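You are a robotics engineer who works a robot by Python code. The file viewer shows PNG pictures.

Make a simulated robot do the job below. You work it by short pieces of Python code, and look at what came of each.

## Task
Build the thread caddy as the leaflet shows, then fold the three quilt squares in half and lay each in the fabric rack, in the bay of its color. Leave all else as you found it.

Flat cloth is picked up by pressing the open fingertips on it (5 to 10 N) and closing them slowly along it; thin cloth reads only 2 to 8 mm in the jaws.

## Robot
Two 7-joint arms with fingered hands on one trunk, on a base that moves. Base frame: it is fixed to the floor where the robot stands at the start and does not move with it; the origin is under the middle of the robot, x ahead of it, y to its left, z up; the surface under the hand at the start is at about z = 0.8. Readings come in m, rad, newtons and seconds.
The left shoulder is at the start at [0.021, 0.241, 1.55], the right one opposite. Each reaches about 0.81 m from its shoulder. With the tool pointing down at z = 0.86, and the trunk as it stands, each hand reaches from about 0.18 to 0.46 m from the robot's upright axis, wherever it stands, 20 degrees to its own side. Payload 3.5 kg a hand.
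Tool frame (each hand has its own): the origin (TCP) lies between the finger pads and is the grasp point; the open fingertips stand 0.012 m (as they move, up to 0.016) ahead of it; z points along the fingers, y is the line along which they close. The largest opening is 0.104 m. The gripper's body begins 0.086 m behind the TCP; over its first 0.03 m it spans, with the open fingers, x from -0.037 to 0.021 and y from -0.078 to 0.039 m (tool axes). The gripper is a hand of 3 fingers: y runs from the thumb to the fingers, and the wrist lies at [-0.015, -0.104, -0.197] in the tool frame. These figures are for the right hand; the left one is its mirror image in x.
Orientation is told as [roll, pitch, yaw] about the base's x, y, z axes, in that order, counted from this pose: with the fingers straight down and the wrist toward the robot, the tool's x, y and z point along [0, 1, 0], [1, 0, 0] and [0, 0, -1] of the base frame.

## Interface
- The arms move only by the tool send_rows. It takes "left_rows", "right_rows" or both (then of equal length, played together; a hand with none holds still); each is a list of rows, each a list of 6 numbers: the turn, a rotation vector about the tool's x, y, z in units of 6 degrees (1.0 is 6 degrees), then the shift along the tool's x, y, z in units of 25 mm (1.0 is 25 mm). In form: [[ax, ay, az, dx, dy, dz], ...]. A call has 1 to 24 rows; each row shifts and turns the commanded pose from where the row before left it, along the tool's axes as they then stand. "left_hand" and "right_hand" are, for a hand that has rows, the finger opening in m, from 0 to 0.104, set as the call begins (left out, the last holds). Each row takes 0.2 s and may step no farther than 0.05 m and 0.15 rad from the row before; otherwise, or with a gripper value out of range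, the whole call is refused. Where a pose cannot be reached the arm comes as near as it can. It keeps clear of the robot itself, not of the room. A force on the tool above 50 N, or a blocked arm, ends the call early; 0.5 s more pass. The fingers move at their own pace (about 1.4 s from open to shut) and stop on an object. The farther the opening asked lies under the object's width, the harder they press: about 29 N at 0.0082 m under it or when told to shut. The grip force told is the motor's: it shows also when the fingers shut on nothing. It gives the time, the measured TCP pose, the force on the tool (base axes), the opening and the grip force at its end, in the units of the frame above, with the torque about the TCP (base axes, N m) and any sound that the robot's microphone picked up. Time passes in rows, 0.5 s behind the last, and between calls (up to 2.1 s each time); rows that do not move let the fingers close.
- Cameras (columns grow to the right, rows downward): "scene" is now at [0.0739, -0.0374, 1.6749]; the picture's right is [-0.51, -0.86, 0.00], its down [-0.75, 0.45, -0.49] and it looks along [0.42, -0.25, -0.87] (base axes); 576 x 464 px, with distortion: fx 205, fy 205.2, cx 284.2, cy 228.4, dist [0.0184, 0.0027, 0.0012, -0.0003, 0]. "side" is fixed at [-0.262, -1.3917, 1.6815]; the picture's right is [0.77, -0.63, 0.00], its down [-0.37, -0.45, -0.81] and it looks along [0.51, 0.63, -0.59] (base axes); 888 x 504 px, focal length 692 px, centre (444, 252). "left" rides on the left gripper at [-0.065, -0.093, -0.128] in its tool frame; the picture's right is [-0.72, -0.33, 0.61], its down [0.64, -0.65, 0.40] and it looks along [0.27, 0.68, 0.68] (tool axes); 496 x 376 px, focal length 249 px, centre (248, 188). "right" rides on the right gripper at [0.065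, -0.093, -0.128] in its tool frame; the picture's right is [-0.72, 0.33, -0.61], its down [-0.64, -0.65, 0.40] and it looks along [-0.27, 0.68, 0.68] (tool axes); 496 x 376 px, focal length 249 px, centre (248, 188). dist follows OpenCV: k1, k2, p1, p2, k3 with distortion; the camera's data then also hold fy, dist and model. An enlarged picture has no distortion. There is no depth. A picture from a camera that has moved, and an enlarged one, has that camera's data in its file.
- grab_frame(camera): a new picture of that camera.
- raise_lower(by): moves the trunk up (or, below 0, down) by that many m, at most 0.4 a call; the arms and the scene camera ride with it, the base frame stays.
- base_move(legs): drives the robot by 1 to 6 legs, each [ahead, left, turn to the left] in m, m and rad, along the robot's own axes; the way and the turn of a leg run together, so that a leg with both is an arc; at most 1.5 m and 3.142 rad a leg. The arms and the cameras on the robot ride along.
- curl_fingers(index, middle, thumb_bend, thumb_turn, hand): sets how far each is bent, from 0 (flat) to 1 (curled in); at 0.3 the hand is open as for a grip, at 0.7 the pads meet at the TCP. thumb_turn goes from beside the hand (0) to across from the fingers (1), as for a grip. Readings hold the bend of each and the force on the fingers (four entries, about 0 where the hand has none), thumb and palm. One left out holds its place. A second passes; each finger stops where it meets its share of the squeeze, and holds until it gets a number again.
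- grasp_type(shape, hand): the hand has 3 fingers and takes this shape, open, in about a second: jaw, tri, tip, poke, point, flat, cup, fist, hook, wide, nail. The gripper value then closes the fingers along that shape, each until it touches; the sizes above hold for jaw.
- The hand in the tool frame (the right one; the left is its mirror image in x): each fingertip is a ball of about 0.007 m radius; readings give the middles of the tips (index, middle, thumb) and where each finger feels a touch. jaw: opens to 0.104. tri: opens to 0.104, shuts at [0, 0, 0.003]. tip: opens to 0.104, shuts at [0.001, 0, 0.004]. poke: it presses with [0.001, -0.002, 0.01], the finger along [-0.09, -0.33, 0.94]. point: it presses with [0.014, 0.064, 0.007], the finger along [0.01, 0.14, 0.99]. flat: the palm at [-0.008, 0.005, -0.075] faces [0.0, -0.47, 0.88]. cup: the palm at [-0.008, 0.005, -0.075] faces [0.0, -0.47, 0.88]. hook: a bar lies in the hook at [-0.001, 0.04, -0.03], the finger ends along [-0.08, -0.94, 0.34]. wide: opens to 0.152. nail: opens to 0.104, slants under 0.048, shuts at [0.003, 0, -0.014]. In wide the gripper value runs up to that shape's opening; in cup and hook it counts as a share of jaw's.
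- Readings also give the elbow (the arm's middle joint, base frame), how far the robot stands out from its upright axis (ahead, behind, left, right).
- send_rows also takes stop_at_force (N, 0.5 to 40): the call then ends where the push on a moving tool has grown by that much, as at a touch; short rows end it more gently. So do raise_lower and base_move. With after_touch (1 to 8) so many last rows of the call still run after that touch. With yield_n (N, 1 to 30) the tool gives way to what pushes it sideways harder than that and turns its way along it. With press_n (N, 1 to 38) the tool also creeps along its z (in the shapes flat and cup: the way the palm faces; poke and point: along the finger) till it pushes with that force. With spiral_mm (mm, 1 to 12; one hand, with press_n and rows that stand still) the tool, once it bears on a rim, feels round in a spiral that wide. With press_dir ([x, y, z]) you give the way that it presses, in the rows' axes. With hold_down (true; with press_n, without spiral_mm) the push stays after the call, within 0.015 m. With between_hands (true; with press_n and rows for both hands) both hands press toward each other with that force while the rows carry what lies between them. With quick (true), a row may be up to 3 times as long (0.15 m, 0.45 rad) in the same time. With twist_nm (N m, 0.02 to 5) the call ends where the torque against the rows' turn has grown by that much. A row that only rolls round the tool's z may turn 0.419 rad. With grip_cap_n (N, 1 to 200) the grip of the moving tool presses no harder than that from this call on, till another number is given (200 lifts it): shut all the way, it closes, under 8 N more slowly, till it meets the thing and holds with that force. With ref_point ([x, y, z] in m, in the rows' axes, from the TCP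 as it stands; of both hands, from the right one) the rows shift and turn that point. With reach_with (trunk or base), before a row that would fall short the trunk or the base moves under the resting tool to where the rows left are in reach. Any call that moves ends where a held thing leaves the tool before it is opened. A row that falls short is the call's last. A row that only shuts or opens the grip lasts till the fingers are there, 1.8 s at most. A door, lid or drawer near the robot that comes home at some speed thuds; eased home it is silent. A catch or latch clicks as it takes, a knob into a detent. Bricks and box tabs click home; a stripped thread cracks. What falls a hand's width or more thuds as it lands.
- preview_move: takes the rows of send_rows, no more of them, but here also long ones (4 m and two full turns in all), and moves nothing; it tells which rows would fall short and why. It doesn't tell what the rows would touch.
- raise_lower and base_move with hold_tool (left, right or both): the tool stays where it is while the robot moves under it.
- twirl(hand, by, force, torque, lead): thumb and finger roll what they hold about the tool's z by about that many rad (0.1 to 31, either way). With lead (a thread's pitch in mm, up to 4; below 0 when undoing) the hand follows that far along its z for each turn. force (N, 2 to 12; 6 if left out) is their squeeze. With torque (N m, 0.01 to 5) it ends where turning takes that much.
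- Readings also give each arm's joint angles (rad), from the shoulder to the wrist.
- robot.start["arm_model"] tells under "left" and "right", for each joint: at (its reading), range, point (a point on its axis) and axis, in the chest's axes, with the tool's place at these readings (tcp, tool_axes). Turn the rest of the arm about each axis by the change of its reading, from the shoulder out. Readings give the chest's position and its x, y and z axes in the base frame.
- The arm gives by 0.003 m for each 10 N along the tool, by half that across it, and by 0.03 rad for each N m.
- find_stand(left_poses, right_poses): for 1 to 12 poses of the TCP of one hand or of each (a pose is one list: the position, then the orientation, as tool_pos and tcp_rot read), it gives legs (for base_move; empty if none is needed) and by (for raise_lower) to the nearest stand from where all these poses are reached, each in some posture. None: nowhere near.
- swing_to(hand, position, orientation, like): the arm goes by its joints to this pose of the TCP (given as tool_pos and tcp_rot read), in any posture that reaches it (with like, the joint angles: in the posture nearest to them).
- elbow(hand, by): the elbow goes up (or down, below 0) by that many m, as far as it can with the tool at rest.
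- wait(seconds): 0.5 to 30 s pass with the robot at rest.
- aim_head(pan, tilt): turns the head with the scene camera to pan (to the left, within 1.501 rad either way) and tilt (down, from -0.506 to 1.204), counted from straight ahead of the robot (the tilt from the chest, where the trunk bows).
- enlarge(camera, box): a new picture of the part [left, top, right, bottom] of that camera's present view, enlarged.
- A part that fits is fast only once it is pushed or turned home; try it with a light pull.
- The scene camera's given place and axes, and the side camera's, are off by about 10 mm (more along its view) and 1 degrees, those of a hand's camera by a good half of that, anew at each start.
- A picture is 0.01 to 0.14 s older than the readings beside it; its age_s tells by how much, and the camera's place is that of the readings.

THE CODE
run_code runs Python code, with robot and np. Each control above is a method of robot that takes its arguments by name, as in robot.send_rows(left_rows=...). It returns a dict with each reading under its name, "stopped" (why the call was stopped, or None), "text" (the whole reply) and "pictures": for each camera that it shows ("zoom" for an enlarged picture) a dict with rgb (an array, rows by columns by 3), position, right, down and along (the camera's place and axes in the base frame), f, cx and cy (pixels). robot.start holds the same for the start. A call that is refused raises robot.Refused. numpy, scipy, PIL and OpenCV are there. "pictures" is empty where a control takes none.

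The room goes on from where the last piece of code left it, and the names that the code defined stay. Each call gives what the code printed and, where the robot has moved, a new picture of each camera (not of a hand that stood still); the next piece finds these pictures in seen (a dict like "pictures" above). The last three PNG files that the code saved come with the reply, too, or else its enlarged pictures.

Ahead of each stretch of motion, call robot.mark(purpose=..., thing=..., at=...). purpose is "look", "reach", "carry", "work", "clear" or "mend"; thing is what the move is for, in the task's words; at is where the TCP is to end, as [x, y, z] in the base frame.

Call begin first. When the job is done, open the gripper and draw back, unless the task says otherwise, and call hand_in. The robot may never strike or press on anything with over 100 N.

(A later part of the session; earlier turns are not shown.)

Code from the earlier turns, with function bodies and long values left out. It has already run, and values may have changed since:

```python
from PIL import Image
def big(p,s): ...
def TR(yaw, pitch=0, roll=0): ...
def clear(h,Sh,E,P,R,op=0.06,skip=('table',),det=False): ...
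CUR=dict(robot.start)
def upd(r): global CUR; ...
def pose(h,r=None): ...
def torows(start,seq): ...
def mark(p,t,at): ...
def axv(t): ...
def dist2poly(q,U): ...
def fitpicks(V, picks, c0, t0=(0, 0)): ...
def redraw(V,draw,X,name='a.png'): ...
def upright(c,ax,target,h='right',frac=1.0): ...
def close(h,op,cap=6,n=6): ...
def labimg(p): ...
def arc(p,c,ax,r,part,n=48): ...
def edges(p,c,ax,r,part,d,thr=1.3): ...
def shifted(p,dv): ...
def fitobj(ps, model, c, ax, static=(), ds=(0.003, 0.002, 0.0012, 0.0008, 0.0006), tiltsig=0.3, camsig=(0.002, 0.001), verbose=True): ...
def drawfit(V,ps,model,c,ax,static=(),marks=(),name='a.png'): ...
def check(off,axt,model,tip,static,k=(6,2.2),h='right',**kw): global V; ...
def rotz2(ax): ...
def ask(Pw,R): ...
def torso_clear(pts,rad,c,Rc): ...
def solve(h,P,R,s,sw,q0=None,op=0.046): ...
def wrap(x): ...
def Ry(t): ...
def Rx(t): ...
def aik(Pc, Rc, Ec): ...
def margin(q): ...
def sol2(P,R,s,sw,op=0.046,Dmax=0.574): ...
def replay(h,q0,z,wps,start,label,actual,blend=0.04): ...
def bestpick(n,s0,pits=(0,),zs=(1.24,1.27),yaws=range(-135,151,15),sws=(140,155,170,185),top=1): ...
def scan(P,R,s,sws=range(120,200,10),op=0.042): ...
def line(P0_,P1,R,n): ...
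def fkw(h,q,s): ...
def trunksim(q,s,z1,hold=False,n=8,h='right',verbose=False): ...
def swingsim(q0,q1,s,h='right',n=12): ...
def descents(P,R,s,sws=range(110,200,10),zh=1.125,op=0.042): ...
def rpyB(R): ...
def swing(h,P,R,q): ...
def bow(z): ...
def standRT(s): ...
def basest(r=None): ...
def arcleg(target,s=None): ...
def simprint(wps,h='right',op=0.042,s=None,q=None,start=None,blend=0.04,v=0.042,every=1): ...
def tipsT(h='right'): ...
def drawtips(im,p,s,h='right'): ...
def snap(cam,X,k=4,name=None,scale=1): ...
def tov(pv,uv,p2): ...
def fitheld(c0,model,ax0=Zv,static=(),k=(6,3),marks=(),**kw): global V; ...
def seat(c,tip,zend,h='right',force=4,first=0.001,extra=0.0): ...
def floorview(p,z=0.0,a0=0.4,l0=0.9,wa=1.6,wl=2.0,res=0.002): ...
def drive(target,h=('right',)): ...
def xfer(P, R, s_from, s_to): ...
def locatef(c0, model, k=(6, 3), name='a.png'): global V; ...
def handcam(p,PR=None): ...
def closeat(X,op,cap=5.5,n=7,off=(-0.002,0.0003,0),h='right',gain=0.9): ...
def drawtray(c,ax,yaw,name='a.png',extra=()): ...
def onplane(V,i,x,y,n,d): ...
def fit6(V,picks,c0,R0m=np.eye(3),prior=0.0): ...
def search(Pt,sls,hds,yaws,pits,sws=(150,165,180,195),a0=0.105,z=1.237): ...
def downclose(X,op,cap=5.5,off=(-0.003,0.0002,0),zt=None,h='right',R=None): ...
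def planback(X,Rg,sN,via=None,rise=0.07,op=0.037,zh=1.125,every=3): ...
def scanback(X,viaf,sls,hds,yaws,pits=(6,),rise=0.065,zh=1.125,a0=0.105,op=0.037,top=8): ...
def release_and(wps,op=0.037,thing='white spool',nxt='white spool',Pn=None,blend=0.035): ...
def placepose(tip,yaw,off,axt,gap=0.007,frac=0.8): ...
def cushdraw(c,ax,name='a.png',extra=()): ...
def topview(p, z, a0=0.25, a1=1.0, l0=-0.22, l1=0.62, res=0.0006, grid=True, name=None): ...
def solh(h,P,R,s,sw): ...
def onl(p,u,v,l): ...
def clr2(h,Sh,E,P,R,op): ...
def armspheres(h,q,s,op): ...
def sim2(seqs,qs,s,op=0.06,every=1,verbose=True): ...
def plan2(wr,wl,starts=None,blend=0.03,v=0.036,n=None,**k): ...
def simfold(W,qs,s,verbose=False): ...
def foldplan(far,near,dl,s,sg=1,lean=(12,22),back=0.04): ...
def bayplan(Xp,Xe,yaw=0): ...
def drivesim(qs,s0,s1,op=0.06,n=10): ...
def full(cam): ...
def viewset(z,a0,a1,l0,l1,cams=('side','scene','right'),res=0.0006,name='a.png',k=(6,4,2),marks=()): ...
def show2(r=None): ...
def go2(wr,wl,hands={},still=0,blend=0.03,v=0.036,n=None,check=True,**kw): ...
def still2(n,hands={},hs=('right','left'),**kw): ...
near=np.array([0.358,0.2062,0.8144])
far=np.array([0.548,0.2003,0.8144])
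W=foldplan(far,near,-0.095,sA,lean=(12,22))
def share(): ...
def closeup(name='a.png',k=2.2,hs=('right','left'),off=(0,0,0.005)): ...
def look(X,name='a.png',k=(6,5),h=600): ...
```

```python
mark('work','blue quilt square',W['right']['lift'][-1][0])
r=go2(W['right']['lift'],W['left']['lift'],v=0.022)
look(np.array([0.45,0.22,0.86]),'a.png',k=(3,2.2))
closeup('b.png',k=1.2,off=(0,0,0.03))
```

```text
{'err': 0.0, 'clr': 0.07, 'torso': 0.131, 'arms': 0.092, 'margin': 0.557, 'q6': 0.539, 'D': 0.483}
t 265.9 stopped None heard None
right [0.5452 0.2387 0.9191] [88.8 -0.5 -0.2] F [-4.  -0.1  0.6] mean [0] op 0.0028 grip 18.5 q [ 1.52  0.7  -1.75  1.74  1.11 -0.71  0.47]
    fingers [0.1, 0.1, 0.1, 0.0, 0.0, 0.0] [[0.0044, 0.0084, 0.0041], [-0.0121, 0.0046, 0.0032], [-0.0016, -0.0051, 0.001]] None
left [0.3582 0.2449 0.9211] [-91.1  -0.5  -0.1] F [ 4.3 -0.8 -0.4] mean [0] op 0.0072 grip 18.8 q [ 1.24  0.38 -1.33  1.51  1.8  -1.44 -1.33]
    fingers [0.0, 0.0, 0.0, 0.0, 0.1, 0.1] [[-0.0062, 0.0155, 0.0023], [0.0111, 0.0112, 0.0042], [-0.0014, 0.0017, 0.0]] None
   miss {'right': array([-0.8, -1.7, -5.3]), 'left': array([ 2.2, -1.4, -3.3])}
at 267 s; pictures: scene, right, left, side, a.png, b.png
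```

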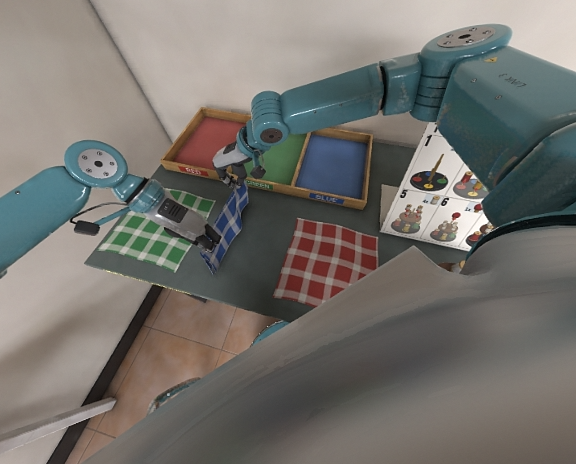

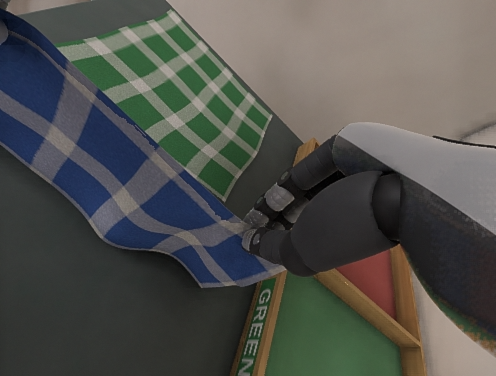

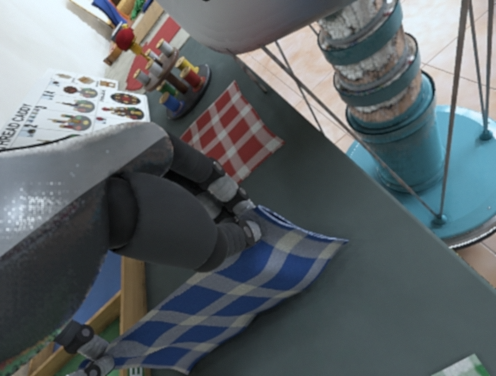

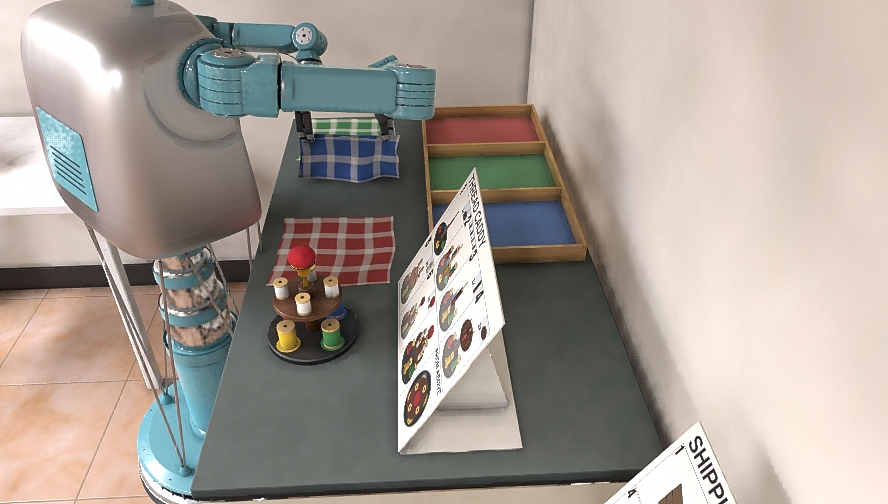

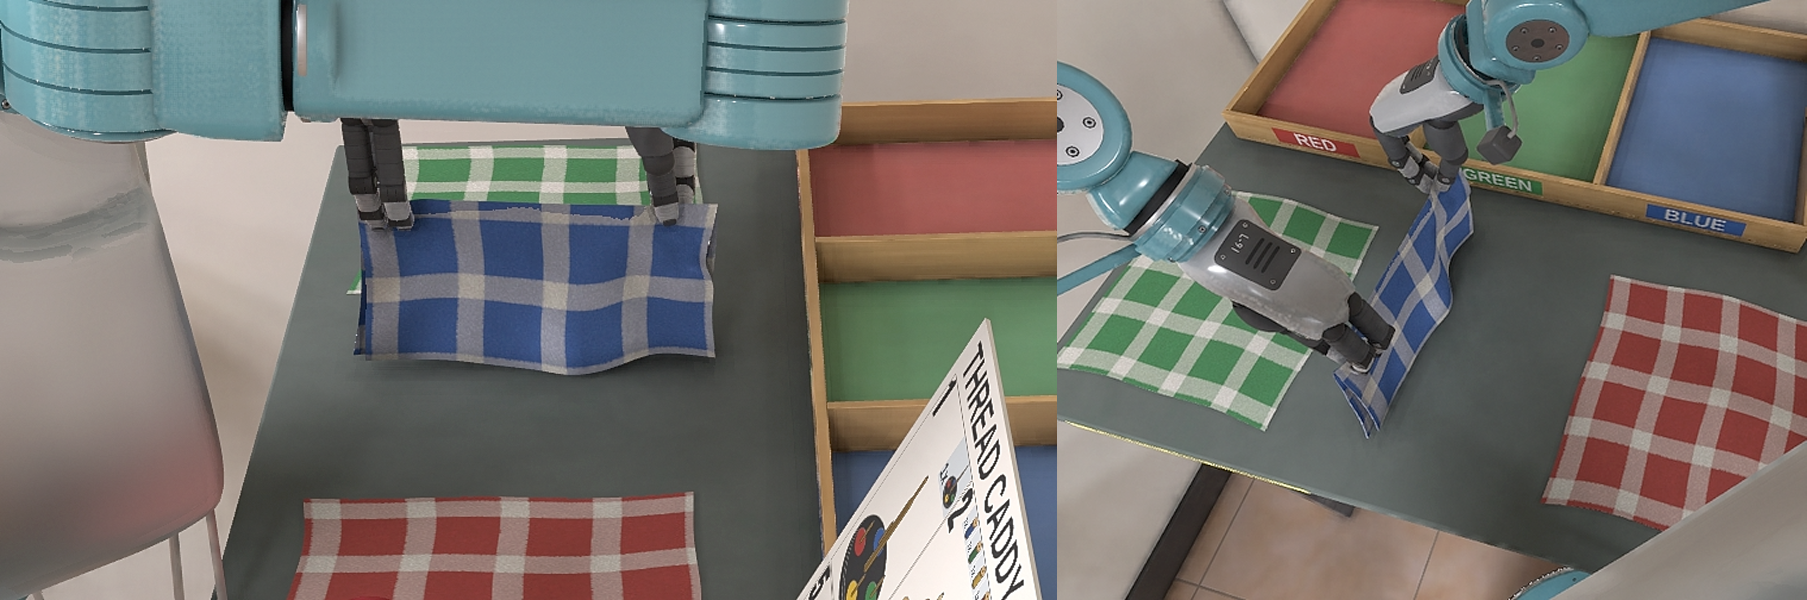

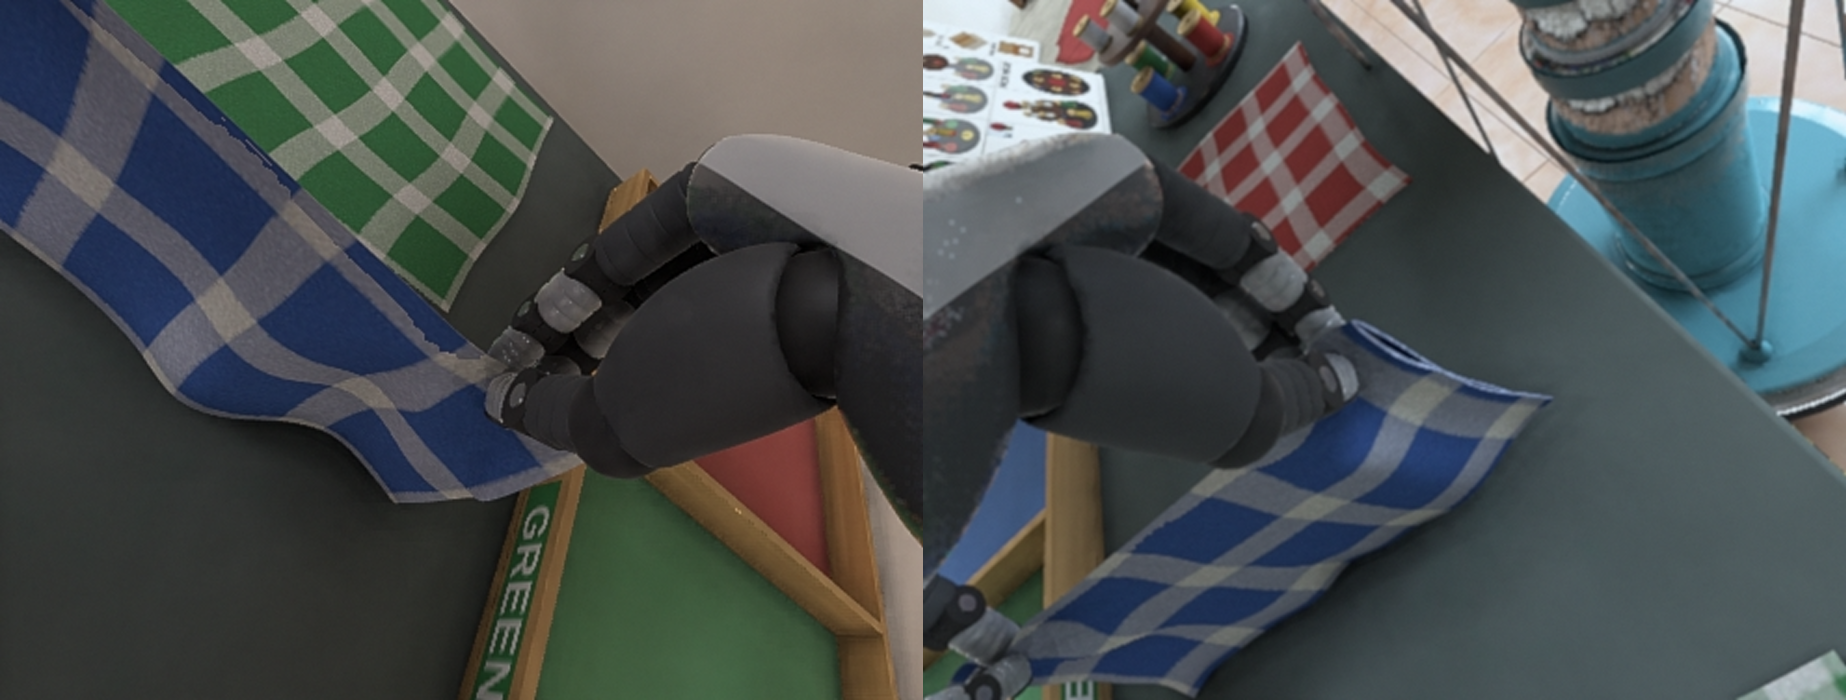

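```python
wr=[(P+[-0.003,0,0],R) for P,R in W['right']['lay']];wl=[(P+[0.004,0,0],R) for P,R in W['left']['lay']]
mark('work','blue quilt square',wr[-1][0])
r=go2(wr,wl,v=0.02)
look(np.array([0.45,0.16,0.82]),'a.png',k=(3.5,2.6))
closeup('b.png',k=1.3,off=(0,0,0.01))
```

```text
{'err': 0.0, 'clr': 0.075, 'torso': 0.088, 'arms': 0.082, 'margin': 0.424, 'q6': 0.296, 'D': 0.462}
t 269.7 stopped None heard None
right [0.5429 0.1037 0.8274] [ 88.1 -12.8   0.2] F [-2.4  0.5 -0.5] mean [0] op 0.0028 grip 17.5 q [ 0.98  1.13 -1.6   1.97  0.39 -0.3   0.74]
    fingers [0.1, 0.1, 0.1, 0.1, 0.0, 0.0] [[0.0044, 0.0084, 0.0041], [-0.0121, 0.0046, 0.0032], [-0.0016, -0.0051, 0.001]] None
left [0.3587 0.1121 0.8277] [-91.8  21.1  -0.6] F [ 2.3 -0.2 -0.4] mean [0] op 0.0071 grip 18.0 q [ 1.16  0.02 -1.65  1.6   1.25 -1.31 -0.8 ]
    fingers [0.0, 0.0, 0.0, 0.0, 0.0, 0.0] [[-0.0062, 0.0155, 0.0023], [0.0111, 0.0112, 0.0042], [-0.0014, 0.0017, 0.0]] None
   miss {'right': array([-0.1, -1.6,  1. ]), 'left': array([-1.3,  0.8,  1.3])}
at 270 s; pictures: scene, right, left, side, a.png, b.png
```

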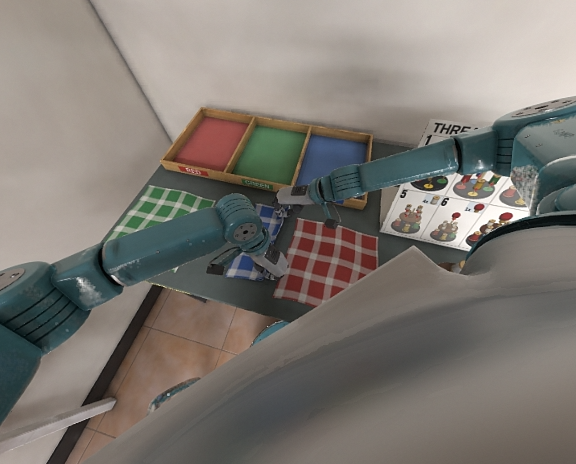

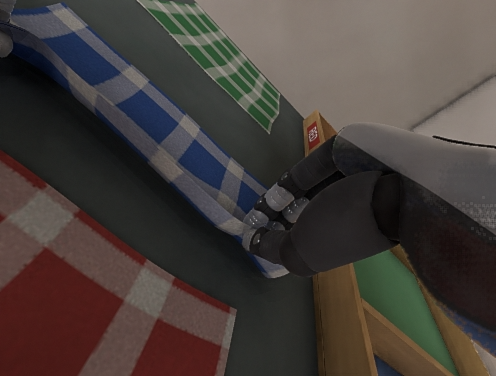

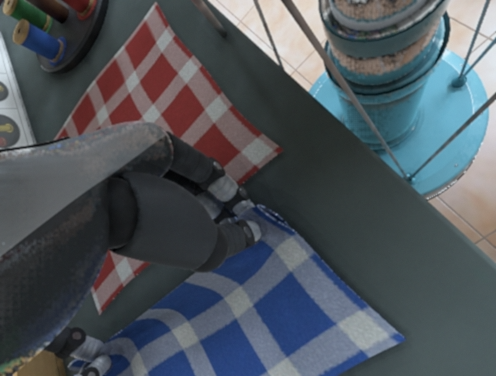

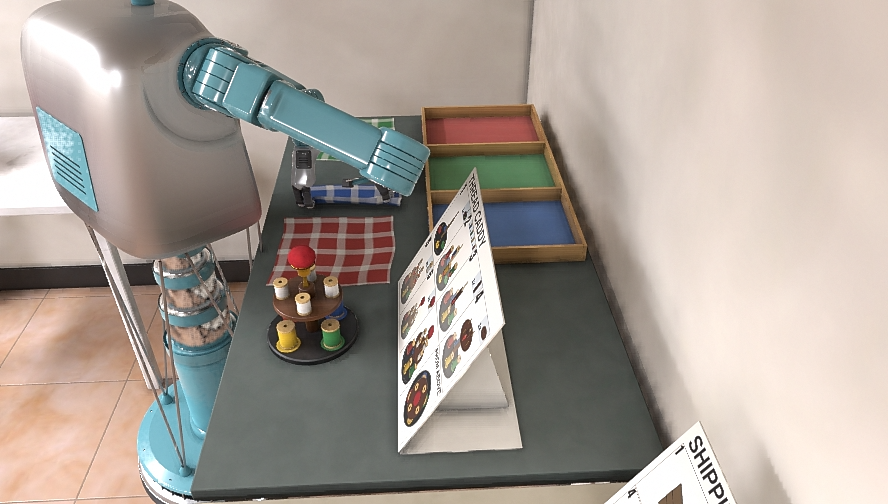

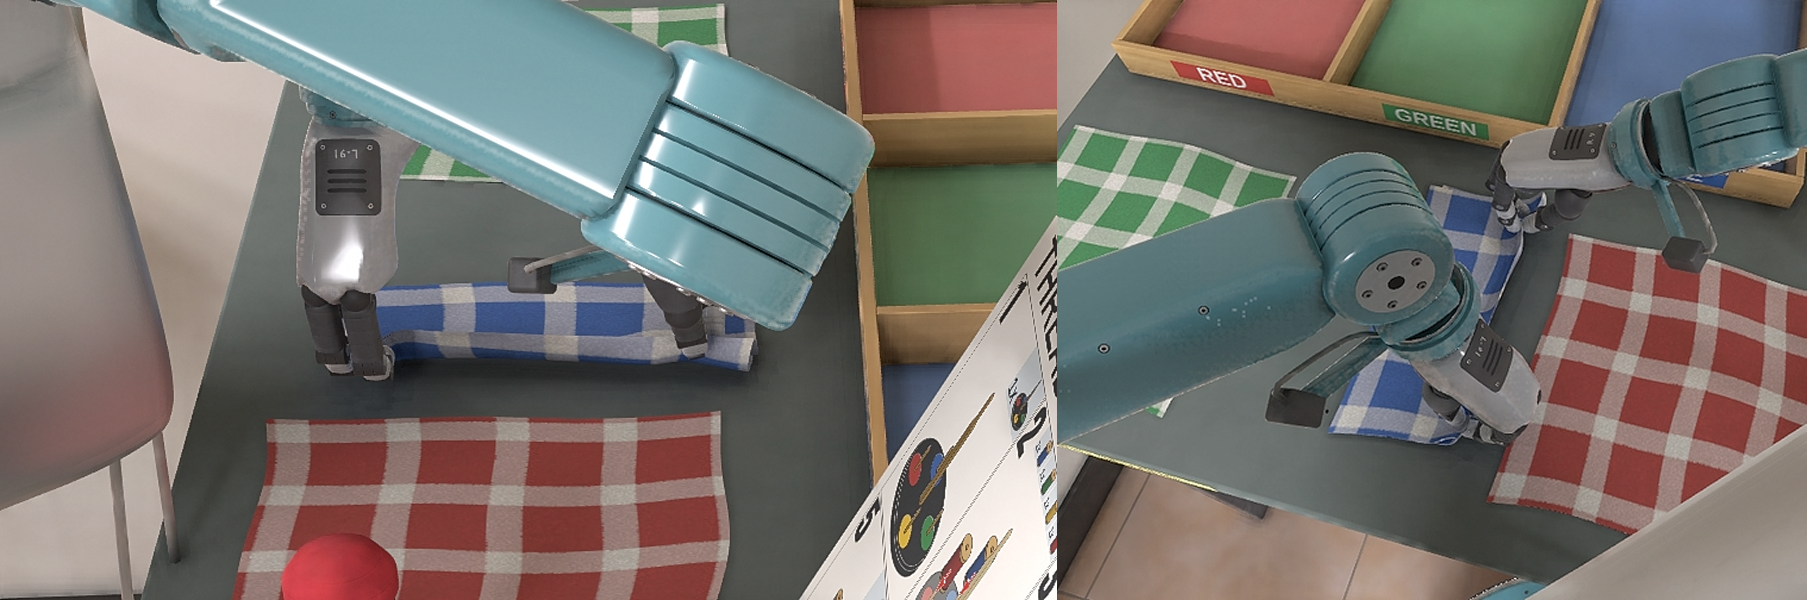

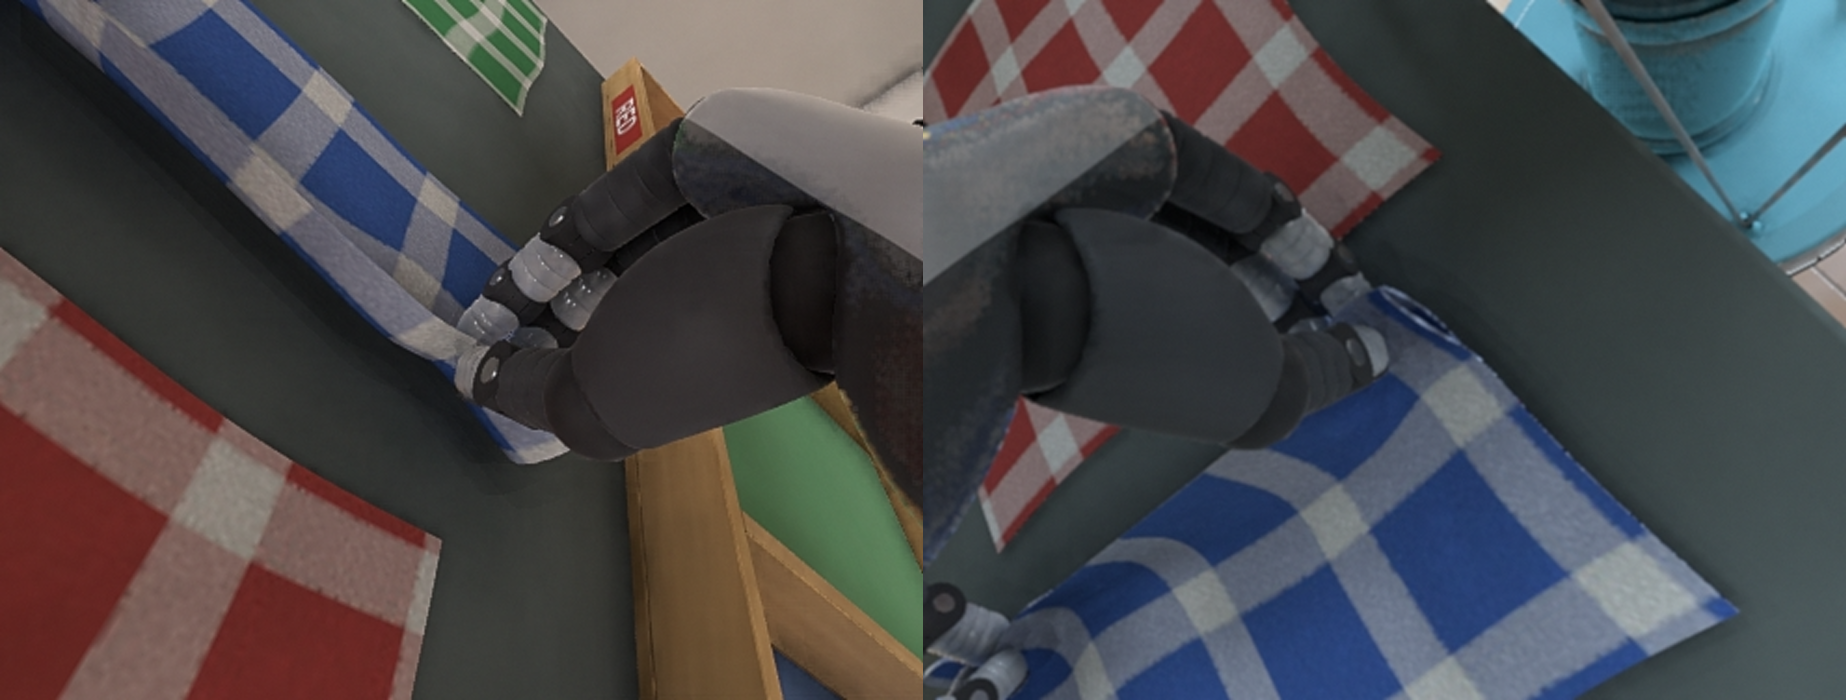

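```python
Pr,Rr=pose('right');Pl,Rl=pose('left')
Xp=np.array([0.528,0.152,0.8144])
wr=[(Pr+[0,-0.018,0.003],Rr),(Pr+[0,-0.028,0.045],TR(80,-5)),(Xp+[0,-0.02,0.075],TR(30,-1)),(Xp+[0,0,0.06],TR(0,0))]
wl=[(Pl+[0,-0.018,0.005],Rl),(Pl+[0,-0.022,0.05],TR(-91,12)),(np.array([0.345,0.20,0.93]),TR(-91,4)),(np.array([0.335,0.27,0.945]),TR(-91.4,0))]
seqs=plan2(wr,wl,v=0.025,blend=0.02)
qs,w=sim2(seqs,{h:CUR[h+'_joint angles'] for h in('right','left')},basest(),0.04);print(w)
```

```text
r [0.543 0.092 0.83 ] [ 88. -13.   0.] [ 1.   1.2 -1.6  2.   0.4 -0.3  0.7] sw101 e0.000 0.075 rf tor0.18 | l [0.359 0.103 0.83 ] [-92.  21.  -1.] [ 1.2  0.  -1.7  1.6  1.3 -1.3 -0.8] sw71 e0.000 0.214 table tor0.08 | arms 0.084
r [0.543 0.082 0.848] [ 85. -10.   0.] [ 1.   1.2 -1.6  2.1  0.4 -0.4  0.8] sw100 e0.000 0.076 rf tor0.17 | l [0.359 0.093 0.843] [-92.  19.  -0.] [ 1.2  0.  -1.6  1.6  1.3 -1.3 -0.8] sw70 e0.000 0.226 table tor0.08 | arms 0.078
r [0.543 0.077 0.871] [80. -5.  0.] [ 1.1  1.2 -1.6  2.2  0.5 -0.6  0.8] sw97 e0.000 0.079 rf tor0.16 | l [0.359 0.091 0.862] [-91.  15.  -0.] [ 1.2  0.  -1.6  1.7  1.3 -1.3 -0.8] sw69 e0.000 0.242 table tor0.08 | arms 0.070
r [0.541 0.084 0.875] [72. -4.  0.] [ 1.1  1.2 -1.5  2.2  0.4 -0.8  1. ] sw94 e0.000 0.080 rf tor0.15 | l [0.358 0.096 0.879] [-91.  12.  -0.] [ 1.2  0.1 -1.5  1.7  1.4 -1.3 -0.8] sw68 e0.000 0.247 table tor0.08 | arms 0.052
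r [0.539 0.092 0.877] [65. -4.  0.] [ 1.   1.1 -1.5  2.3  0.4 -0.9  1.1] sw91 e0.000 0.080 rf tor0.14 | l [0.356 0.112 0.888] [-91.  10.   0.] [ 1.2  0.1 -1.5  1.7  1.4 -1.3 -0.8] sw69 e0.000 0.254 table tor0.09 | arms 0.042
r [0.536 0.1   0.88 ] [58. -3.  0.] [ 1.   1.1 -1.5  2.3  0.4 -1.1  1.2] sw87 e0.000 0.081 rf tor0.14 | l [0.354 0.129 0.896] [-91.   9.   0.] [ 1.2  0.2 -1.5  1.7  1.5 -1.3 -0.9] sw69 e0.000 0.261 table tor0.10 | arms 0.034
r [0.534 0.109 0.882] [51. -3.  0.] [ 1.   1.  -1.5  2.3  0.3 -1.2  1.3] sw83 e0.000 0.082 rf tor0.14 | l [0.352 0.146 0.904] [-91.   8.   0.] [ 1.2  0.2 -1.4  1.7  1.5 -1.4 -0.9] sw69 e0.000 0.268 table tor0.10 | arms 0.026
r [0.532 0.117 0.885] [44. -2.  0.] [ 1.   0.9 -1.4  2.2  0.3 -1.4  1.4] sw80 e0.000 0.078 leaf tor0.14 | l [0.35  0.163 0.912] [-91.   7.   0.] [ 1.2  0.3 -1.4  1.7  1.6 -1.4 -1. ] sw69 e0.000 0.276 table tor0.11 | arms 0.021
r [0.53  0.125 0.887] [36. -1.  0.] [ 1.   0.8 -1.4  2.2  0.3 -1.5  1.5] sw77 e0.000 0.075 leaf tor0.13 | l [0.347 0.18  0.921] [-91.   5.   0.] [ 1.2  0.3 -1.4  1.7  1.6 -1.4 -1. ] sw70 e0.000 0.281 table tor0.12 | arms 0.017
r [0.528 0.133 0.889] [29. -1.  0.] [ 1.   0.7 -1.4  2.2  0.4 -1.7  1.6] sw74 e0.000 0.075 leaf tor0.13 | l [0.345 0.197 0.928] [-91.   4.  -0.] [ 1.2  0.4 -1.4  1.7  1.7 -1.4 -1.1] sw70 e0.000 0.286 table tor0.13 | arms 0.016
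r [0.528 0.137 0.885] [22. -1.  0.] [ 1.   0.7 -1.4  2.1  0.4 -1.8  1.7] sw71 e0.000 0.078 leaf tor0.13 | l [0.343 0.215 0.933] [-91.   3.  -0.] [ 1.2  0.4 -1.3  1.7  1.7 -1.4 -1.1] sw70 e0.000 0.290 table tor0.14 | arms 0.021
r [0.528 0.142 0.882] [15. -0.  0.] [ 1.   0.6 -1.4  2.1  0.4 -1.8  1.8] sw69 e0.000 0.084 rf tor0.13 | l [0.34  0.233 0.937] [-91.   2.  -0.] [ 1.2  0.4 -1.3  1.7  1.7 -1.5 -1.2] sw70 e0.000 0.293 table tor0.15 | arms 0.030
r [0.528 0.147 0.878] [ 7. -0.  0.] [ 1.   0.5 -1.3  2.   0.4 -1.9  1.9] sw66 e0.000 0.083 rf tor0.14 | l [0.338 0.252 0.941] [-91.   1.  -0.] [ 1.2  0.4 -1.3  1.6  1.8 -1.5 -1.3] sw70 e0.000 0.295 table tor0.16 | arms 0.039
r [0.528 0.151 0.875] [ 2. -0.  0.] [ 1.   0.5 -1.3  2.   0.4 -2.   1.9] sw64 e0.000 0.083 rf tor0.14 | l [0.336 0.265 0.944] [-91.   0.  -0.] [ 1.2  0.5 -1.3  1.6  1.8 -1.5 -1.3] sw70 e0.000 0.297 table tor0.16 | arms 0.046
r [0.528 0.152 0.874] [-0. -0.  0.] [ 1.   0.5 -1.3  1.9  0.4 -2.   2. ] sw64 e0.000 0.083 rf tor0.14 | l [0.335 0.27  0.945] [-91.   0.   0.] [ 1.2  0.5 -1.3  1.6  1.8 -1.5 -1.3] sw70 e0.000 0.298 table tor0.16 | arms 0.049
{'err': 0.0, 'clr': 0.075, 'torso': 0.076, 'arms': 0.016, 'margin': 0.027, 'q6': 0.303, 'D': 0.447}
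at 270 s; pictures: none, as the robot has not moved
```

```python
s=basest();print(s)
c,Rc=standRT(s)
def fam(h,P,R,s,sws=range(20,131,10),op=0.06):
    c,Rc=standRT(s)
    for sw in sws:
        for q in solh(h,P,R,s,sw):
            if abs(q[4])<2 and q[2]<0:
                X,rad,_,_,pts=armspheres(h,q,s,op);cl=clear(h,pts[1],pts[3],P,R,op)
                print(sw,q.round(2),'%.3f %s'%cl,'tor%.2f'%torso_clear(X[:-3],rad[:-3],c,Rc),'E',pts[3].round(2))
print('pinch');fam('right',Xp,TR(0,0),s)
print('hover');fam('right',Xp+[0,0,0.06],TR(0,0),s)
print('bay');fam('right',np.array([0.895,-0.0115,0.8235]),TR(0,0),s)
```

```text
[ 0.1023 -0.0537 44.8268  1.2351]
pinch
20 [ 0.35  0.13 -0.65  1.8  -0.4  -1.79  1.3 ] 0.053 rf tor0.06 E [ 0.39 -0.13  0.95]
30 [ 0.43  0.23 -0.78  1.8  -0.26 -1.84  1.44] 0.053 rf tor0.08 E [ 0.43 -0.14  0.96]
40 [ 0.54  0.32 -0.92  1.8  -0.12 -1.86  1.58] 0.053 rf tor0.10 E [ 0.46 -0.14  0.97]
50 [ 0.66  0.39 -1.08  1.8   0.03 -1.87  1.73] 0.053 rf tor0.12 E [ 0.49 -0.13  0.99]
60 [ 0.79  0.44 -1.25  1.8   0.17 -1.86  1.88] 0.053 rf tor0.14 E [ 0.52 -0.13  1.02]
70 [ 0.93  0.47 -1.42  1.8   0.31 -1.82  2.02] 0.053 rf tor0.15 E [ 0.54 -0.12  1.05]
80 [ 1.08  0.48 -1.61  1.8   0.44 -1.77  2.16] 0.053 rf tor0.15 E [ 0.56 -0.1   1.07]
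90 [ 1.22  0.46 -1.79  1.8   0.57 -1.7   2.28] 0.053 rf tor0.15 E [ 0.57 -0.08  1.1 ]
100 [ 1.36  0.42 -1.96  1.8   0.68 -1.62  2.4 ] 0.053 rf tor0.15 E [ 0.57 -0.07  1.13]
110 [ 1.49  0.36 -2.12  1.8   0.78 -1.52  2.5 ] 0.053 rf tor0.15 E [ 0.57 -0.04  1.16]
120 [ 1.6   0.28 -2.28  1.8   0.88 -1.42  2.6 ] 0.053 rf tor0.15 E [ 0.56 -0.02  1.19]
130 [ 1.7   0.19 -2.41  1.8   0.96 -1.31  2.69] 0.053 rf tor0.14 E [ 0.55 -0.    1.22]
hover
80 [ 1.17  0.51 -1.55  1.93  0.55 -1.89  2.14] 0.073 rf tor0.14 E [ 0.57 -0.1   1.1 ]
90 [ 1.33  0.5  -1.74  1.93  0.68 -1.81  2.27] 0.073 rf tor0.14 E [ 0.58 -0.09  1.14]
100 [ 1.48  0.46 -1.91  1.93  0.79 -1.71  2.38] 0.073 rf tor0.14 E [ 0.58 -0.07  1.17]
110 [ 1.62  0.41 -2.08  1.93  0.89 -1.6   2.48] 0.073 rf tor0.14 E [ 0.58 -0.05  1.2 ]
120 [ 1.75  0.33 -2.23  1.93  0.98 -1.48  2.57] 0.073 rf tor0.14 E [ 0.57 -0.03  1.24]
130 [ 1.85  0.24 -2.37  1.93  1.06 -1.35  2.65] 0.073 rf tor0.14 E [ 0.56 -0.01  1.27]
bay
30 [ 0.76  0.54 -0.16  0.9   0.14 -1.04  0.67] 0.012 rb tor0.16 E [ 0.55 -0.16  1.04]
40 [ 0.78  0.61 -0.33  0.9   0.25 -1.03  0.76] 0.012 rb tor0.17 E [ 0.56 -0.18  1.05]
50 [ 0.82  0.68 -0.51  0.9   0.36 -1.    0.85] 0.012 rb tor0.18 E [ 0.56 -0.19  1.07]
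60 [ 0.88  0.74 -0.7   0.9   0.47 -0.97  0.94] 0.012 rb tor0.19 E [ 0.57 -0.19  1.08]
70 [ 0.95  0.79 -0.91  0.9   0.57 -0.93  1.02] 0.012 rb tor0.19 E [ 0.58 -0.2   1.09]
80 [ 1.04  0.83 -1.14  0.9   0.68 -0.89  1.1 ] 0.012 rb tor0.20 E [ 0.59 -0.2   1.11]
90 [ 1.14  0.85 -1.37  0.9   0.78 -0.83  1.18] 0.012 rb tor0.20 E [ 0.6  -0.2   1.13]
100 [ 1.25  0.86 -1.61  0.9   0.89 -0.78  1.25] 0.012 rb tor0.20 E [ 0.6  -0.19  1.14]
110 [ 1.36  0.84 -1.86  0.9   0.99 -0.71  1.32] 0.012 rb tor0.20 E [ 0.61 -0.19  1.16]
120 [ 1.46  0.82 -2.09  0.9   1.1  -0.64  1.38] 0.012 rb tor0.20 E [ 0.61 -0.18  1.17]
130 [ 1.55  0.77 -2.31  0.9   1.21 -0.57  1.44] 0.012 rb tor0.20 E [ 0.61 -0.16  1.18]
130 [ 1.55  0.77 -2.31  0.9  -1.93  0.57 -1.7 ] 0.012 rb tor0.20 E [ 0.61 -0.16  1.18]
at 270 s; pictures: none, as the robot has not moved
```

```python
wr=[(Pr+[0,-0.018,0.003],Rr),(Pr+[0,-0.026,0.04],TR(82,-6)),(Xp+[0.005,-0.03,0.06],TR(40,5)),(Xp+[0,0,0.04],TR(0,3))]
wl=[(Pl+[0,-0.018,0.005],Rl),(Pl+[0,-0.02,0.05],TR(-91,12)),(np.array([0.345,0.22,0.93]),TR(-91,4)),(np.array([0.33,0.31,0.945]),TR(-91.4,0))]
seqs=plan2(wr,wl,v=0.03,blend=0.02)
qs,w=sim2(seqs,{h:CUR[h+'_joint angles'] for h in('right','left')},basest(),0.04);print(w)
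st={h:seqs[h][-1] for h in seqs}
Xe=np.array([0.895,-0.0115,0.8235])
for wr_ in([(Xp,TR(0,0))],[(Xp+[0.02,0,0.06],TR(0,3)),(np.array([0.62,0.08,0.97]),TR(0,8)),(np.array([0.75,-0.01,0.98]),TR(0,5)),(np.array([0.87,-0.01,0.90]),TR(0,0)),(Xe,TR(0,0))]):
    seqs=plan2(wr_,[],st);q2,w=sim2(seqs,qs,s,0.04);qs={**qs,**q2};st['right']=seqs['right'][-1];print(w)
```

```text
r [0.543 0.09  0.831] [ 88. -13.   0.] [ 1.   1.2 -1.6  2.   0.4 -0.3  0.7] sw101 e0.000 0.076 rf tor0.18 | l [0.359 0.102 0.831] [-92.  21.  -1.] [ 1.2  0.  -1.7  1.6  1.3 -1.3 -0.8] sw71 e0.000 0.214 table tor0.08 | arms 0.085
r [0.543 0.081 0.855] [84. -8.  0.] [ 1.1  1.2 -1.6  2.1  0.5 -0.5  0.7] sw100 e0.000 0.077 rf tor0.17 | l [0.359 0.093 0.847] [-92.  18.  -0.] [ 1.2  0.  -1.6  1.6  1.3 -1.3 -0.8] sw70 e0.000 0.229 table tor0.08 | arms 0.078
r [0.542 0.082 0.868] [78. -5.  0.] [ 1.1  1.2 -1.6  2.2  0.5 -0.7  0.8] sw96 e0.000 0.078 rf tor0.16 | l [0.359 0.093 0.869] [-91.  14.  -0.] [ 1.2  0.1 -1.6  1.7  1.4 -1.3 -0.8] sw69 e0.000 0.244 table tor0.08 | arms 0.063
r [0.54  0.089 0.869] [71. -3.  1.] [ 1.1  1.1 -1.5  2.2  0.5 -0.8  1. ] sw93 e0.000 0.077 rf tor0.15 | l [0.357 0.106 0.884] [-91.  11.  -0.] [ 1.2  0.1 -1.5  1.7  1.4 -1.3 -0.8] sw69 e0.000 0.251 table tor0.09 | arms 0.052
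r [0.539 0.097 0.87 ] [64. -1.  1.] [ 1.1  1.1 -1.5  2.2  0.4 -1.   1.1] sw90 e0.000 0.076 rf tor0.15 | l [0.355 0.126 0.892] [-91.  10.   0.] [ 1.2  0.2 -1.5  1.7  1.5 -1.3 -0.9] sw69 e0.000 0.259 table tor0.09 | arms 0.046
r [0.537 0.104 0.872] [57.  1.  1.] [ 1.1  1.  -1.5  2.2  0.5 -1.1  1.2] sw87 e0.000 0.076 rf tor0.15 | l [0.353 0.146 0.9  ] [-91.   9.   0.] [ 1.2  0.2 -1.4  1.7  1.5 -1.3 -0.9] sw69 e0.000 0.267 table tor0.10 | arms 0.041
r [0.535 0.111 0.873] [50.  2.  1.] [ 1.1  0.9 -1.5  2.2  0.5 -1.2  1.3] sw84 e0.000 0.076 rf tor0.16 | l [0.351 0.166 0.908] [-91.   7.   0.] [ 1.2  0.3 -1.4  1.7  1.6 -1.4 -1. ] sw70 e0.000 0.274 table tor0.11 | arms 0.038
r [0.534 0.119 0.874] [43.  4.  0.] [ 1.1  0.9 -1.5  2.2  0.5 -1.4  1.4] sw81 e0.000 0.076 rf tor0.16 | l [0.349 0.186 0.916] [-91.   6.   0.] [ 1.2  0.3 -1.4  1.7  1.6 -1.4 -1.1] sw70 e0.000 0.279 table tor0.12 | arms 0.037
r [0.532 0.125 0.872] [36.  5. -0.] [ 1.1  0.8 -1.4  2.1  0.5 -1.5  1.5] sw78 e0.000 0.075 leaf tor0.15 | l [0.347 0.206 0.924] [-91.   5.  -0.] [ 1.2  0.4 -1.4  1.7  1.7 -1.4 -1.1] sw70 e0.000 0.285 table tor0.14 | arms 0.039
r [0.532 0.13  0.869] [29.  4. -0.] [ 1.1  0.7 -1.4  2.1  0.5 -1.6  1.6] sw76 e0.000 0.075 leaf tor0.15 | l [0.344 0.226 0.931] [-91.   4.  -0.] [ 1.2  0.4 -1.3  1.7  1.7 -1.4 -1.2] sw70 e0.000 0.290 table tor0.15 | arms 0.043
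r [0.531 0.136 0.865] [22.  4. -0.] [ 1.   0.7 -1.4  2.1  0.4 -1.7  1.7] sw74 e0.000 0.075 rf tor0.15 | l [0.341 0.247 0.934] [-91.   3.  -0.] [ 1.2  0.4 -1.3  1.6  1.8 -1.5 -1.2] sw71 e0.000 0.293 table tor0.16 | arms 0.048
r [0.53  0.141 0.862] [14.  4. -0.] [ 1.   0.6 -1.4  2.   0.4 -1.7  1.8] sw72 e0.000 0.075 rf tor0.15 | l [0.337 0.268 0.938] [-91.   2.  -0.] [ 1.3  0.5 -1.3  1.6  1.8 -1.5 -1.3] sw71 e0.000 0.296 table tor0.16 | arms 0.055
r [0.529 0.147 0.858] [ 7.  3. -0.] [ 1.   0.6 -1.4  2.   0.4 -1.8  1.9] sw69 e0.000 0.074 rf tor0.15 | l [0.334 0.289 0.941] [-91.   1.  -0.] [ 1.3  0.5 -1.3  1.6  1.8 -1.5 -1.4] sw71 e0.000 0.298 table tor0.17 | arms 0.064
r [0.528 0.15  0.855] [ 2.  3. -0.] [ 1.   0.5 -1.4  1.9  0.4 -1.9  2. ] sw68 e0.000 0.074 rf tor0.15 | l [0.331 0.304 0.944] [-91.   0.  -0.] [ 1.3  0.5 -1.3  1.5  1.8 -1.6 -1.4] sw71 e0.000 0.300 table tor0.17 | arms 0.071
r [0.528 0.152 0.854] [-0.  3.  0.] [ 1.   0.5 -1.4  1.9  0.4 -1.9  2. ] sw67 e0.000 0.075 rf tor0.15 | l [0.33  0.31  0.945] [-91.   0.   0.] [ 1.3  0.5 -1.3  1.5  1.9 -1.6 -1.4] sw72 e0.000 0.301 table tor0.17 | arms 0.074
{'err': 0.0, 'clr': 0.074, 'torso': 0.077, 'arms': 0.037, 'margin': 0.121, 'q6': 0.305, 'D': 0.464}
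r [0.528 0.152 0.843] [0. 2. 0.] [ 1.   0.5 -1.4  1.9  0.4 -1.9  2. ] sw67 e0.000 0.070 rf tor0.15 | arms 0.072
r [0.528 0.152 0.821] [-0.  1.  0.] [ 1.   0.5 -1.4  1.8  0.3 -1.8  2. ] sw67 e0.000 0.063 rf tor0.15 | arms 0.073
r [0.528 0.152 0.814] [ 0. -0.  0.] [ 0.9  0.5 -1.4  1.8  0.3 -1.8  2. ] sw68 e0.000 0.063 rf tor0.15 | arms 0.074
{'err': 0.0, 'clr': 0.063, 'torso': 0.149, 'arms': 0.072, 'margin': 0.14, 'q6': 1.818, 'D': 0.406}
r [0.534 0.152 0.831] [0. 1. 0.] [ 1.   0.5 -1.4  1.8  0.4 -1.8  2. ] sw68 e0.000 0.061 rf tor0.15 | arms 0.076
r [0.544 0.152 0.861] [0. 2. 0.] [ 1.   0.5 -1.4  1.9  0.4 -1.9  2. ] sw68 e0.000 0.063 rf tor0.16 | arms 0.087
r [0.56 0.14 0.89] [0. 4. 0.] [ 1.   0.6 -1.3  1.9  0.5 -1.9  1.9] sw69 e0.000 0.062 rf tor0.17 | arms 0.112
r [0.578 0.122 0.914] [0. 5. 0.] [ 1.1  0.7 -1.2  2.   0.6 -1.9  1.9] sw70 e0.000 0.069 rf tor0.18 | arms 0.140
r [0.596 0.104 0.938] [0. 6. 0.] [ 1.1  0.8 -1.2  2.   0.7 -1.9  1.8] sw72 e0.000 0.077 leaf tor0.19 | arms 0.171
r [0.615 0.085 0.962] [0. 8. 0.] [ 1.1  0.9 -1.1  2.1  0.8 -1.9  1.8] sw73 e0.000 0.079 leaf tor0.20 | arms 0.204
r [0.641 0.065 0.972] [0. 8. 0.] [ 1.1  1.  -1.1  2.1  0.8 -1.8  1.7] sw74 e0.000 0.084 leaf tor0.21 | arms 0.239
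r [0.67  0.045 0.974] [-0.  7.  0.] [ 1.1  1.  -1.1  2.   0.8 -1.7  1.6] sw76 e0.000 0.090 leaf tor0.21 | arms 0.272
r [0.699 0.025 0.976] [-0.  6.  0.] [ 1.1  1.1 -1.1  2.   0.8 -1.7  1.5] sw78 e0.000 0.098 leaf tor0.22 | arms 0.305
r [0.728 0.005 0.978] [-0.  5. -0.] [ 1.1  1.2 -1.   1.9  0.8 -1.6  1.5] sw80 e0.000 0.105 leaf tor0.22 | arms 0.339
r [ 0.759 -0.01   0.973] [-0.  5. -0.] [ 1.1  1.2 -1.   1.8  0.8 -1.5  1.4] sw81 e0.000 0.106 leaf tor0.22 | arms 0.369
r [ 0.789 -0.01   0.954] [ 0.  3. -0.] [ 1.1  1.2 -1.1  1.7  0.8 -1.4  1.3] sw82 e0.000 0.088 leaf tor0.22 | arms 0.388
r [ 0.818 -0.01   0.935] [-0.  2.  0.] [ 1.1  1.1 -1.1  1.6  0.7 -1.3  1.3] sw82 e0.000 0.071 leaf tor0.22 | arms 0.408
r [ 0.848 -0.01   0.915] [-0.  1.  0.] [ 1.1  1.1 -1.1  1.4  0.7 -1.2  1.2] sw82 e0.000 0.056 leaf tor0.22 | arms 0.430
r [ 0.872 -0.01   0.89 ] [-0.  0.  0.] [ 1.1  1.  -1.1  1.2  0.7 -1.1  1.2] sw81 e0.000 0.043 leaf tor0.21 | arms 0.449
r [ 0.884 -0.011  0.857] [-0. -0.  0.] [ 1.   0.9 -1.1  1.1  0.7 -1.   1.1] sw82 e0.000 0.037 leaf tor0.20 | arms 0.443
r [ 0.892 -0.011  0.834] [-0. -0.  0.] [ 1.   0.9 -1.1  1.   0.7 -0.9  1.1] sw82 e0.000 0.028 rb tor0.20 | arms 0.438
r [ 0.895 -0.012  0.824] [-0. -0.  0.] [ 1.   0.8 -1.1  0.9  0.7 -0.9  1.1] sw82 e0.000 0.019 rb tor0.20 | arms 0.435
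{'err': 0.0, 'clr': 0.019, 'torso': 0.154, 'arms': 0.076, 'margin': 0.116, 'q6': 0.889, 'D': 0.547}
at 270 s; pictures: none, as the robot has not moved
```

```python
wr=[(Pr+[0,-0.028,-0.002],Rr),(Pr+[0,-0.034,0.04],TR(82,-6)),(Xp+[0.005,-0.03,0.06],TR(40,5)),(Xp+[0,0,0.04],TR(0,3))]
wl=[(Pl+[0,-0.028,-0.002],TR(-91,11)),(Pl+[0,-0.03,0.05],TR(-91,8)),(np.array([0.345,0.22,0.93]),TR(-91,4)),(np.array([0.33,0.31,0.945]),TR(-91.4,0))]
mark('clear','blue quilt square',wr[-1][0])
seqs=plan2(wr,wl,v=0.024,blend=0.012)
print(len(seqs['right']));print([ (seqs['right'][i][0].round(3),seqs['left'][i][0].round(3)) for i in range(4)])
qs,w=sim2(seqs,{h:CUR[h+'_joint angles'] for h in('right','left')},basest(),0.04,verbose=False);print(w)
rows={h:[[0.]*6]+torows(pose(h),seqs[h]) for h in seqs}
assert w['arms']>0.02 and w['margin']>0.08
r=upd(robot.send_rows(right_rows=rows['right'],left_rows=rows['left'],right_hand=0.026,left_hand=0.028));show2(r)
look(np.array([0.45,0.16,0.82]),'a.png',k=(3.5,2.6))
viewset(0.805,0.28,0.64,0.03,0.27,cams=('side','scene','left'),name='b.png',k=(6,4,2))
```

```text
16
[(array([0.543, 0.092, 0.827]), array([0.359, 0.102, 0.827])), (array([0.543, 0.075, 0.832]), array([0.359, 0.085, 0.827])), (array([0.543, 0.071, 0.855]), array([0.359, 0.083, 0.849])), (array([0.542, 0.074, 0.868]), array([0.359, 0.082, 0.871]))]
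{'err': 0.0, 'clr': 0.074, 'torso': 0.081, 'arms': 0.036, 'margin': 0.12, 'q6': 0.294, 'D': 0.464}
t 274.2 stopped None heard None
right [0.5286 0.1532 0.8538] [0.  2.8 0.3] F [ 0.2  0.2 -0.2] mean [0] op 0.0267 grip 0.1 q [ 0.98  0.51 -1.36  1.9   0.42 -1.89  1.99]
    fingers [0.0, 0.1, 0.0, 0.1, 0.0, 0.0] [[0.006, 0.0204, 0.0044], [-0.0105, 0.0201, 0.0036], [-0.0006, -0.0208, 0.0029]] None
left [0.328  0.3101 0.9439] [-91.3   0.   -0.2] F [-0.2  0.4  0.2] mean [0] op 0.029 grip 0.1 q [ 1.27  0.52 -1.27  1.51  1.86 -1.55 -1.43]
    fingers [0.1, 0.0, 0.0, 0.0, 0.0, 0.1] [[-0.0062, 0.0216, 0.0042], [0.0109, 0.021, 0.0045], [-0.0005, -0.0227, 0.0024]] None
at 274 s; pictures: scene, right, left, side, a.png, b.png
```

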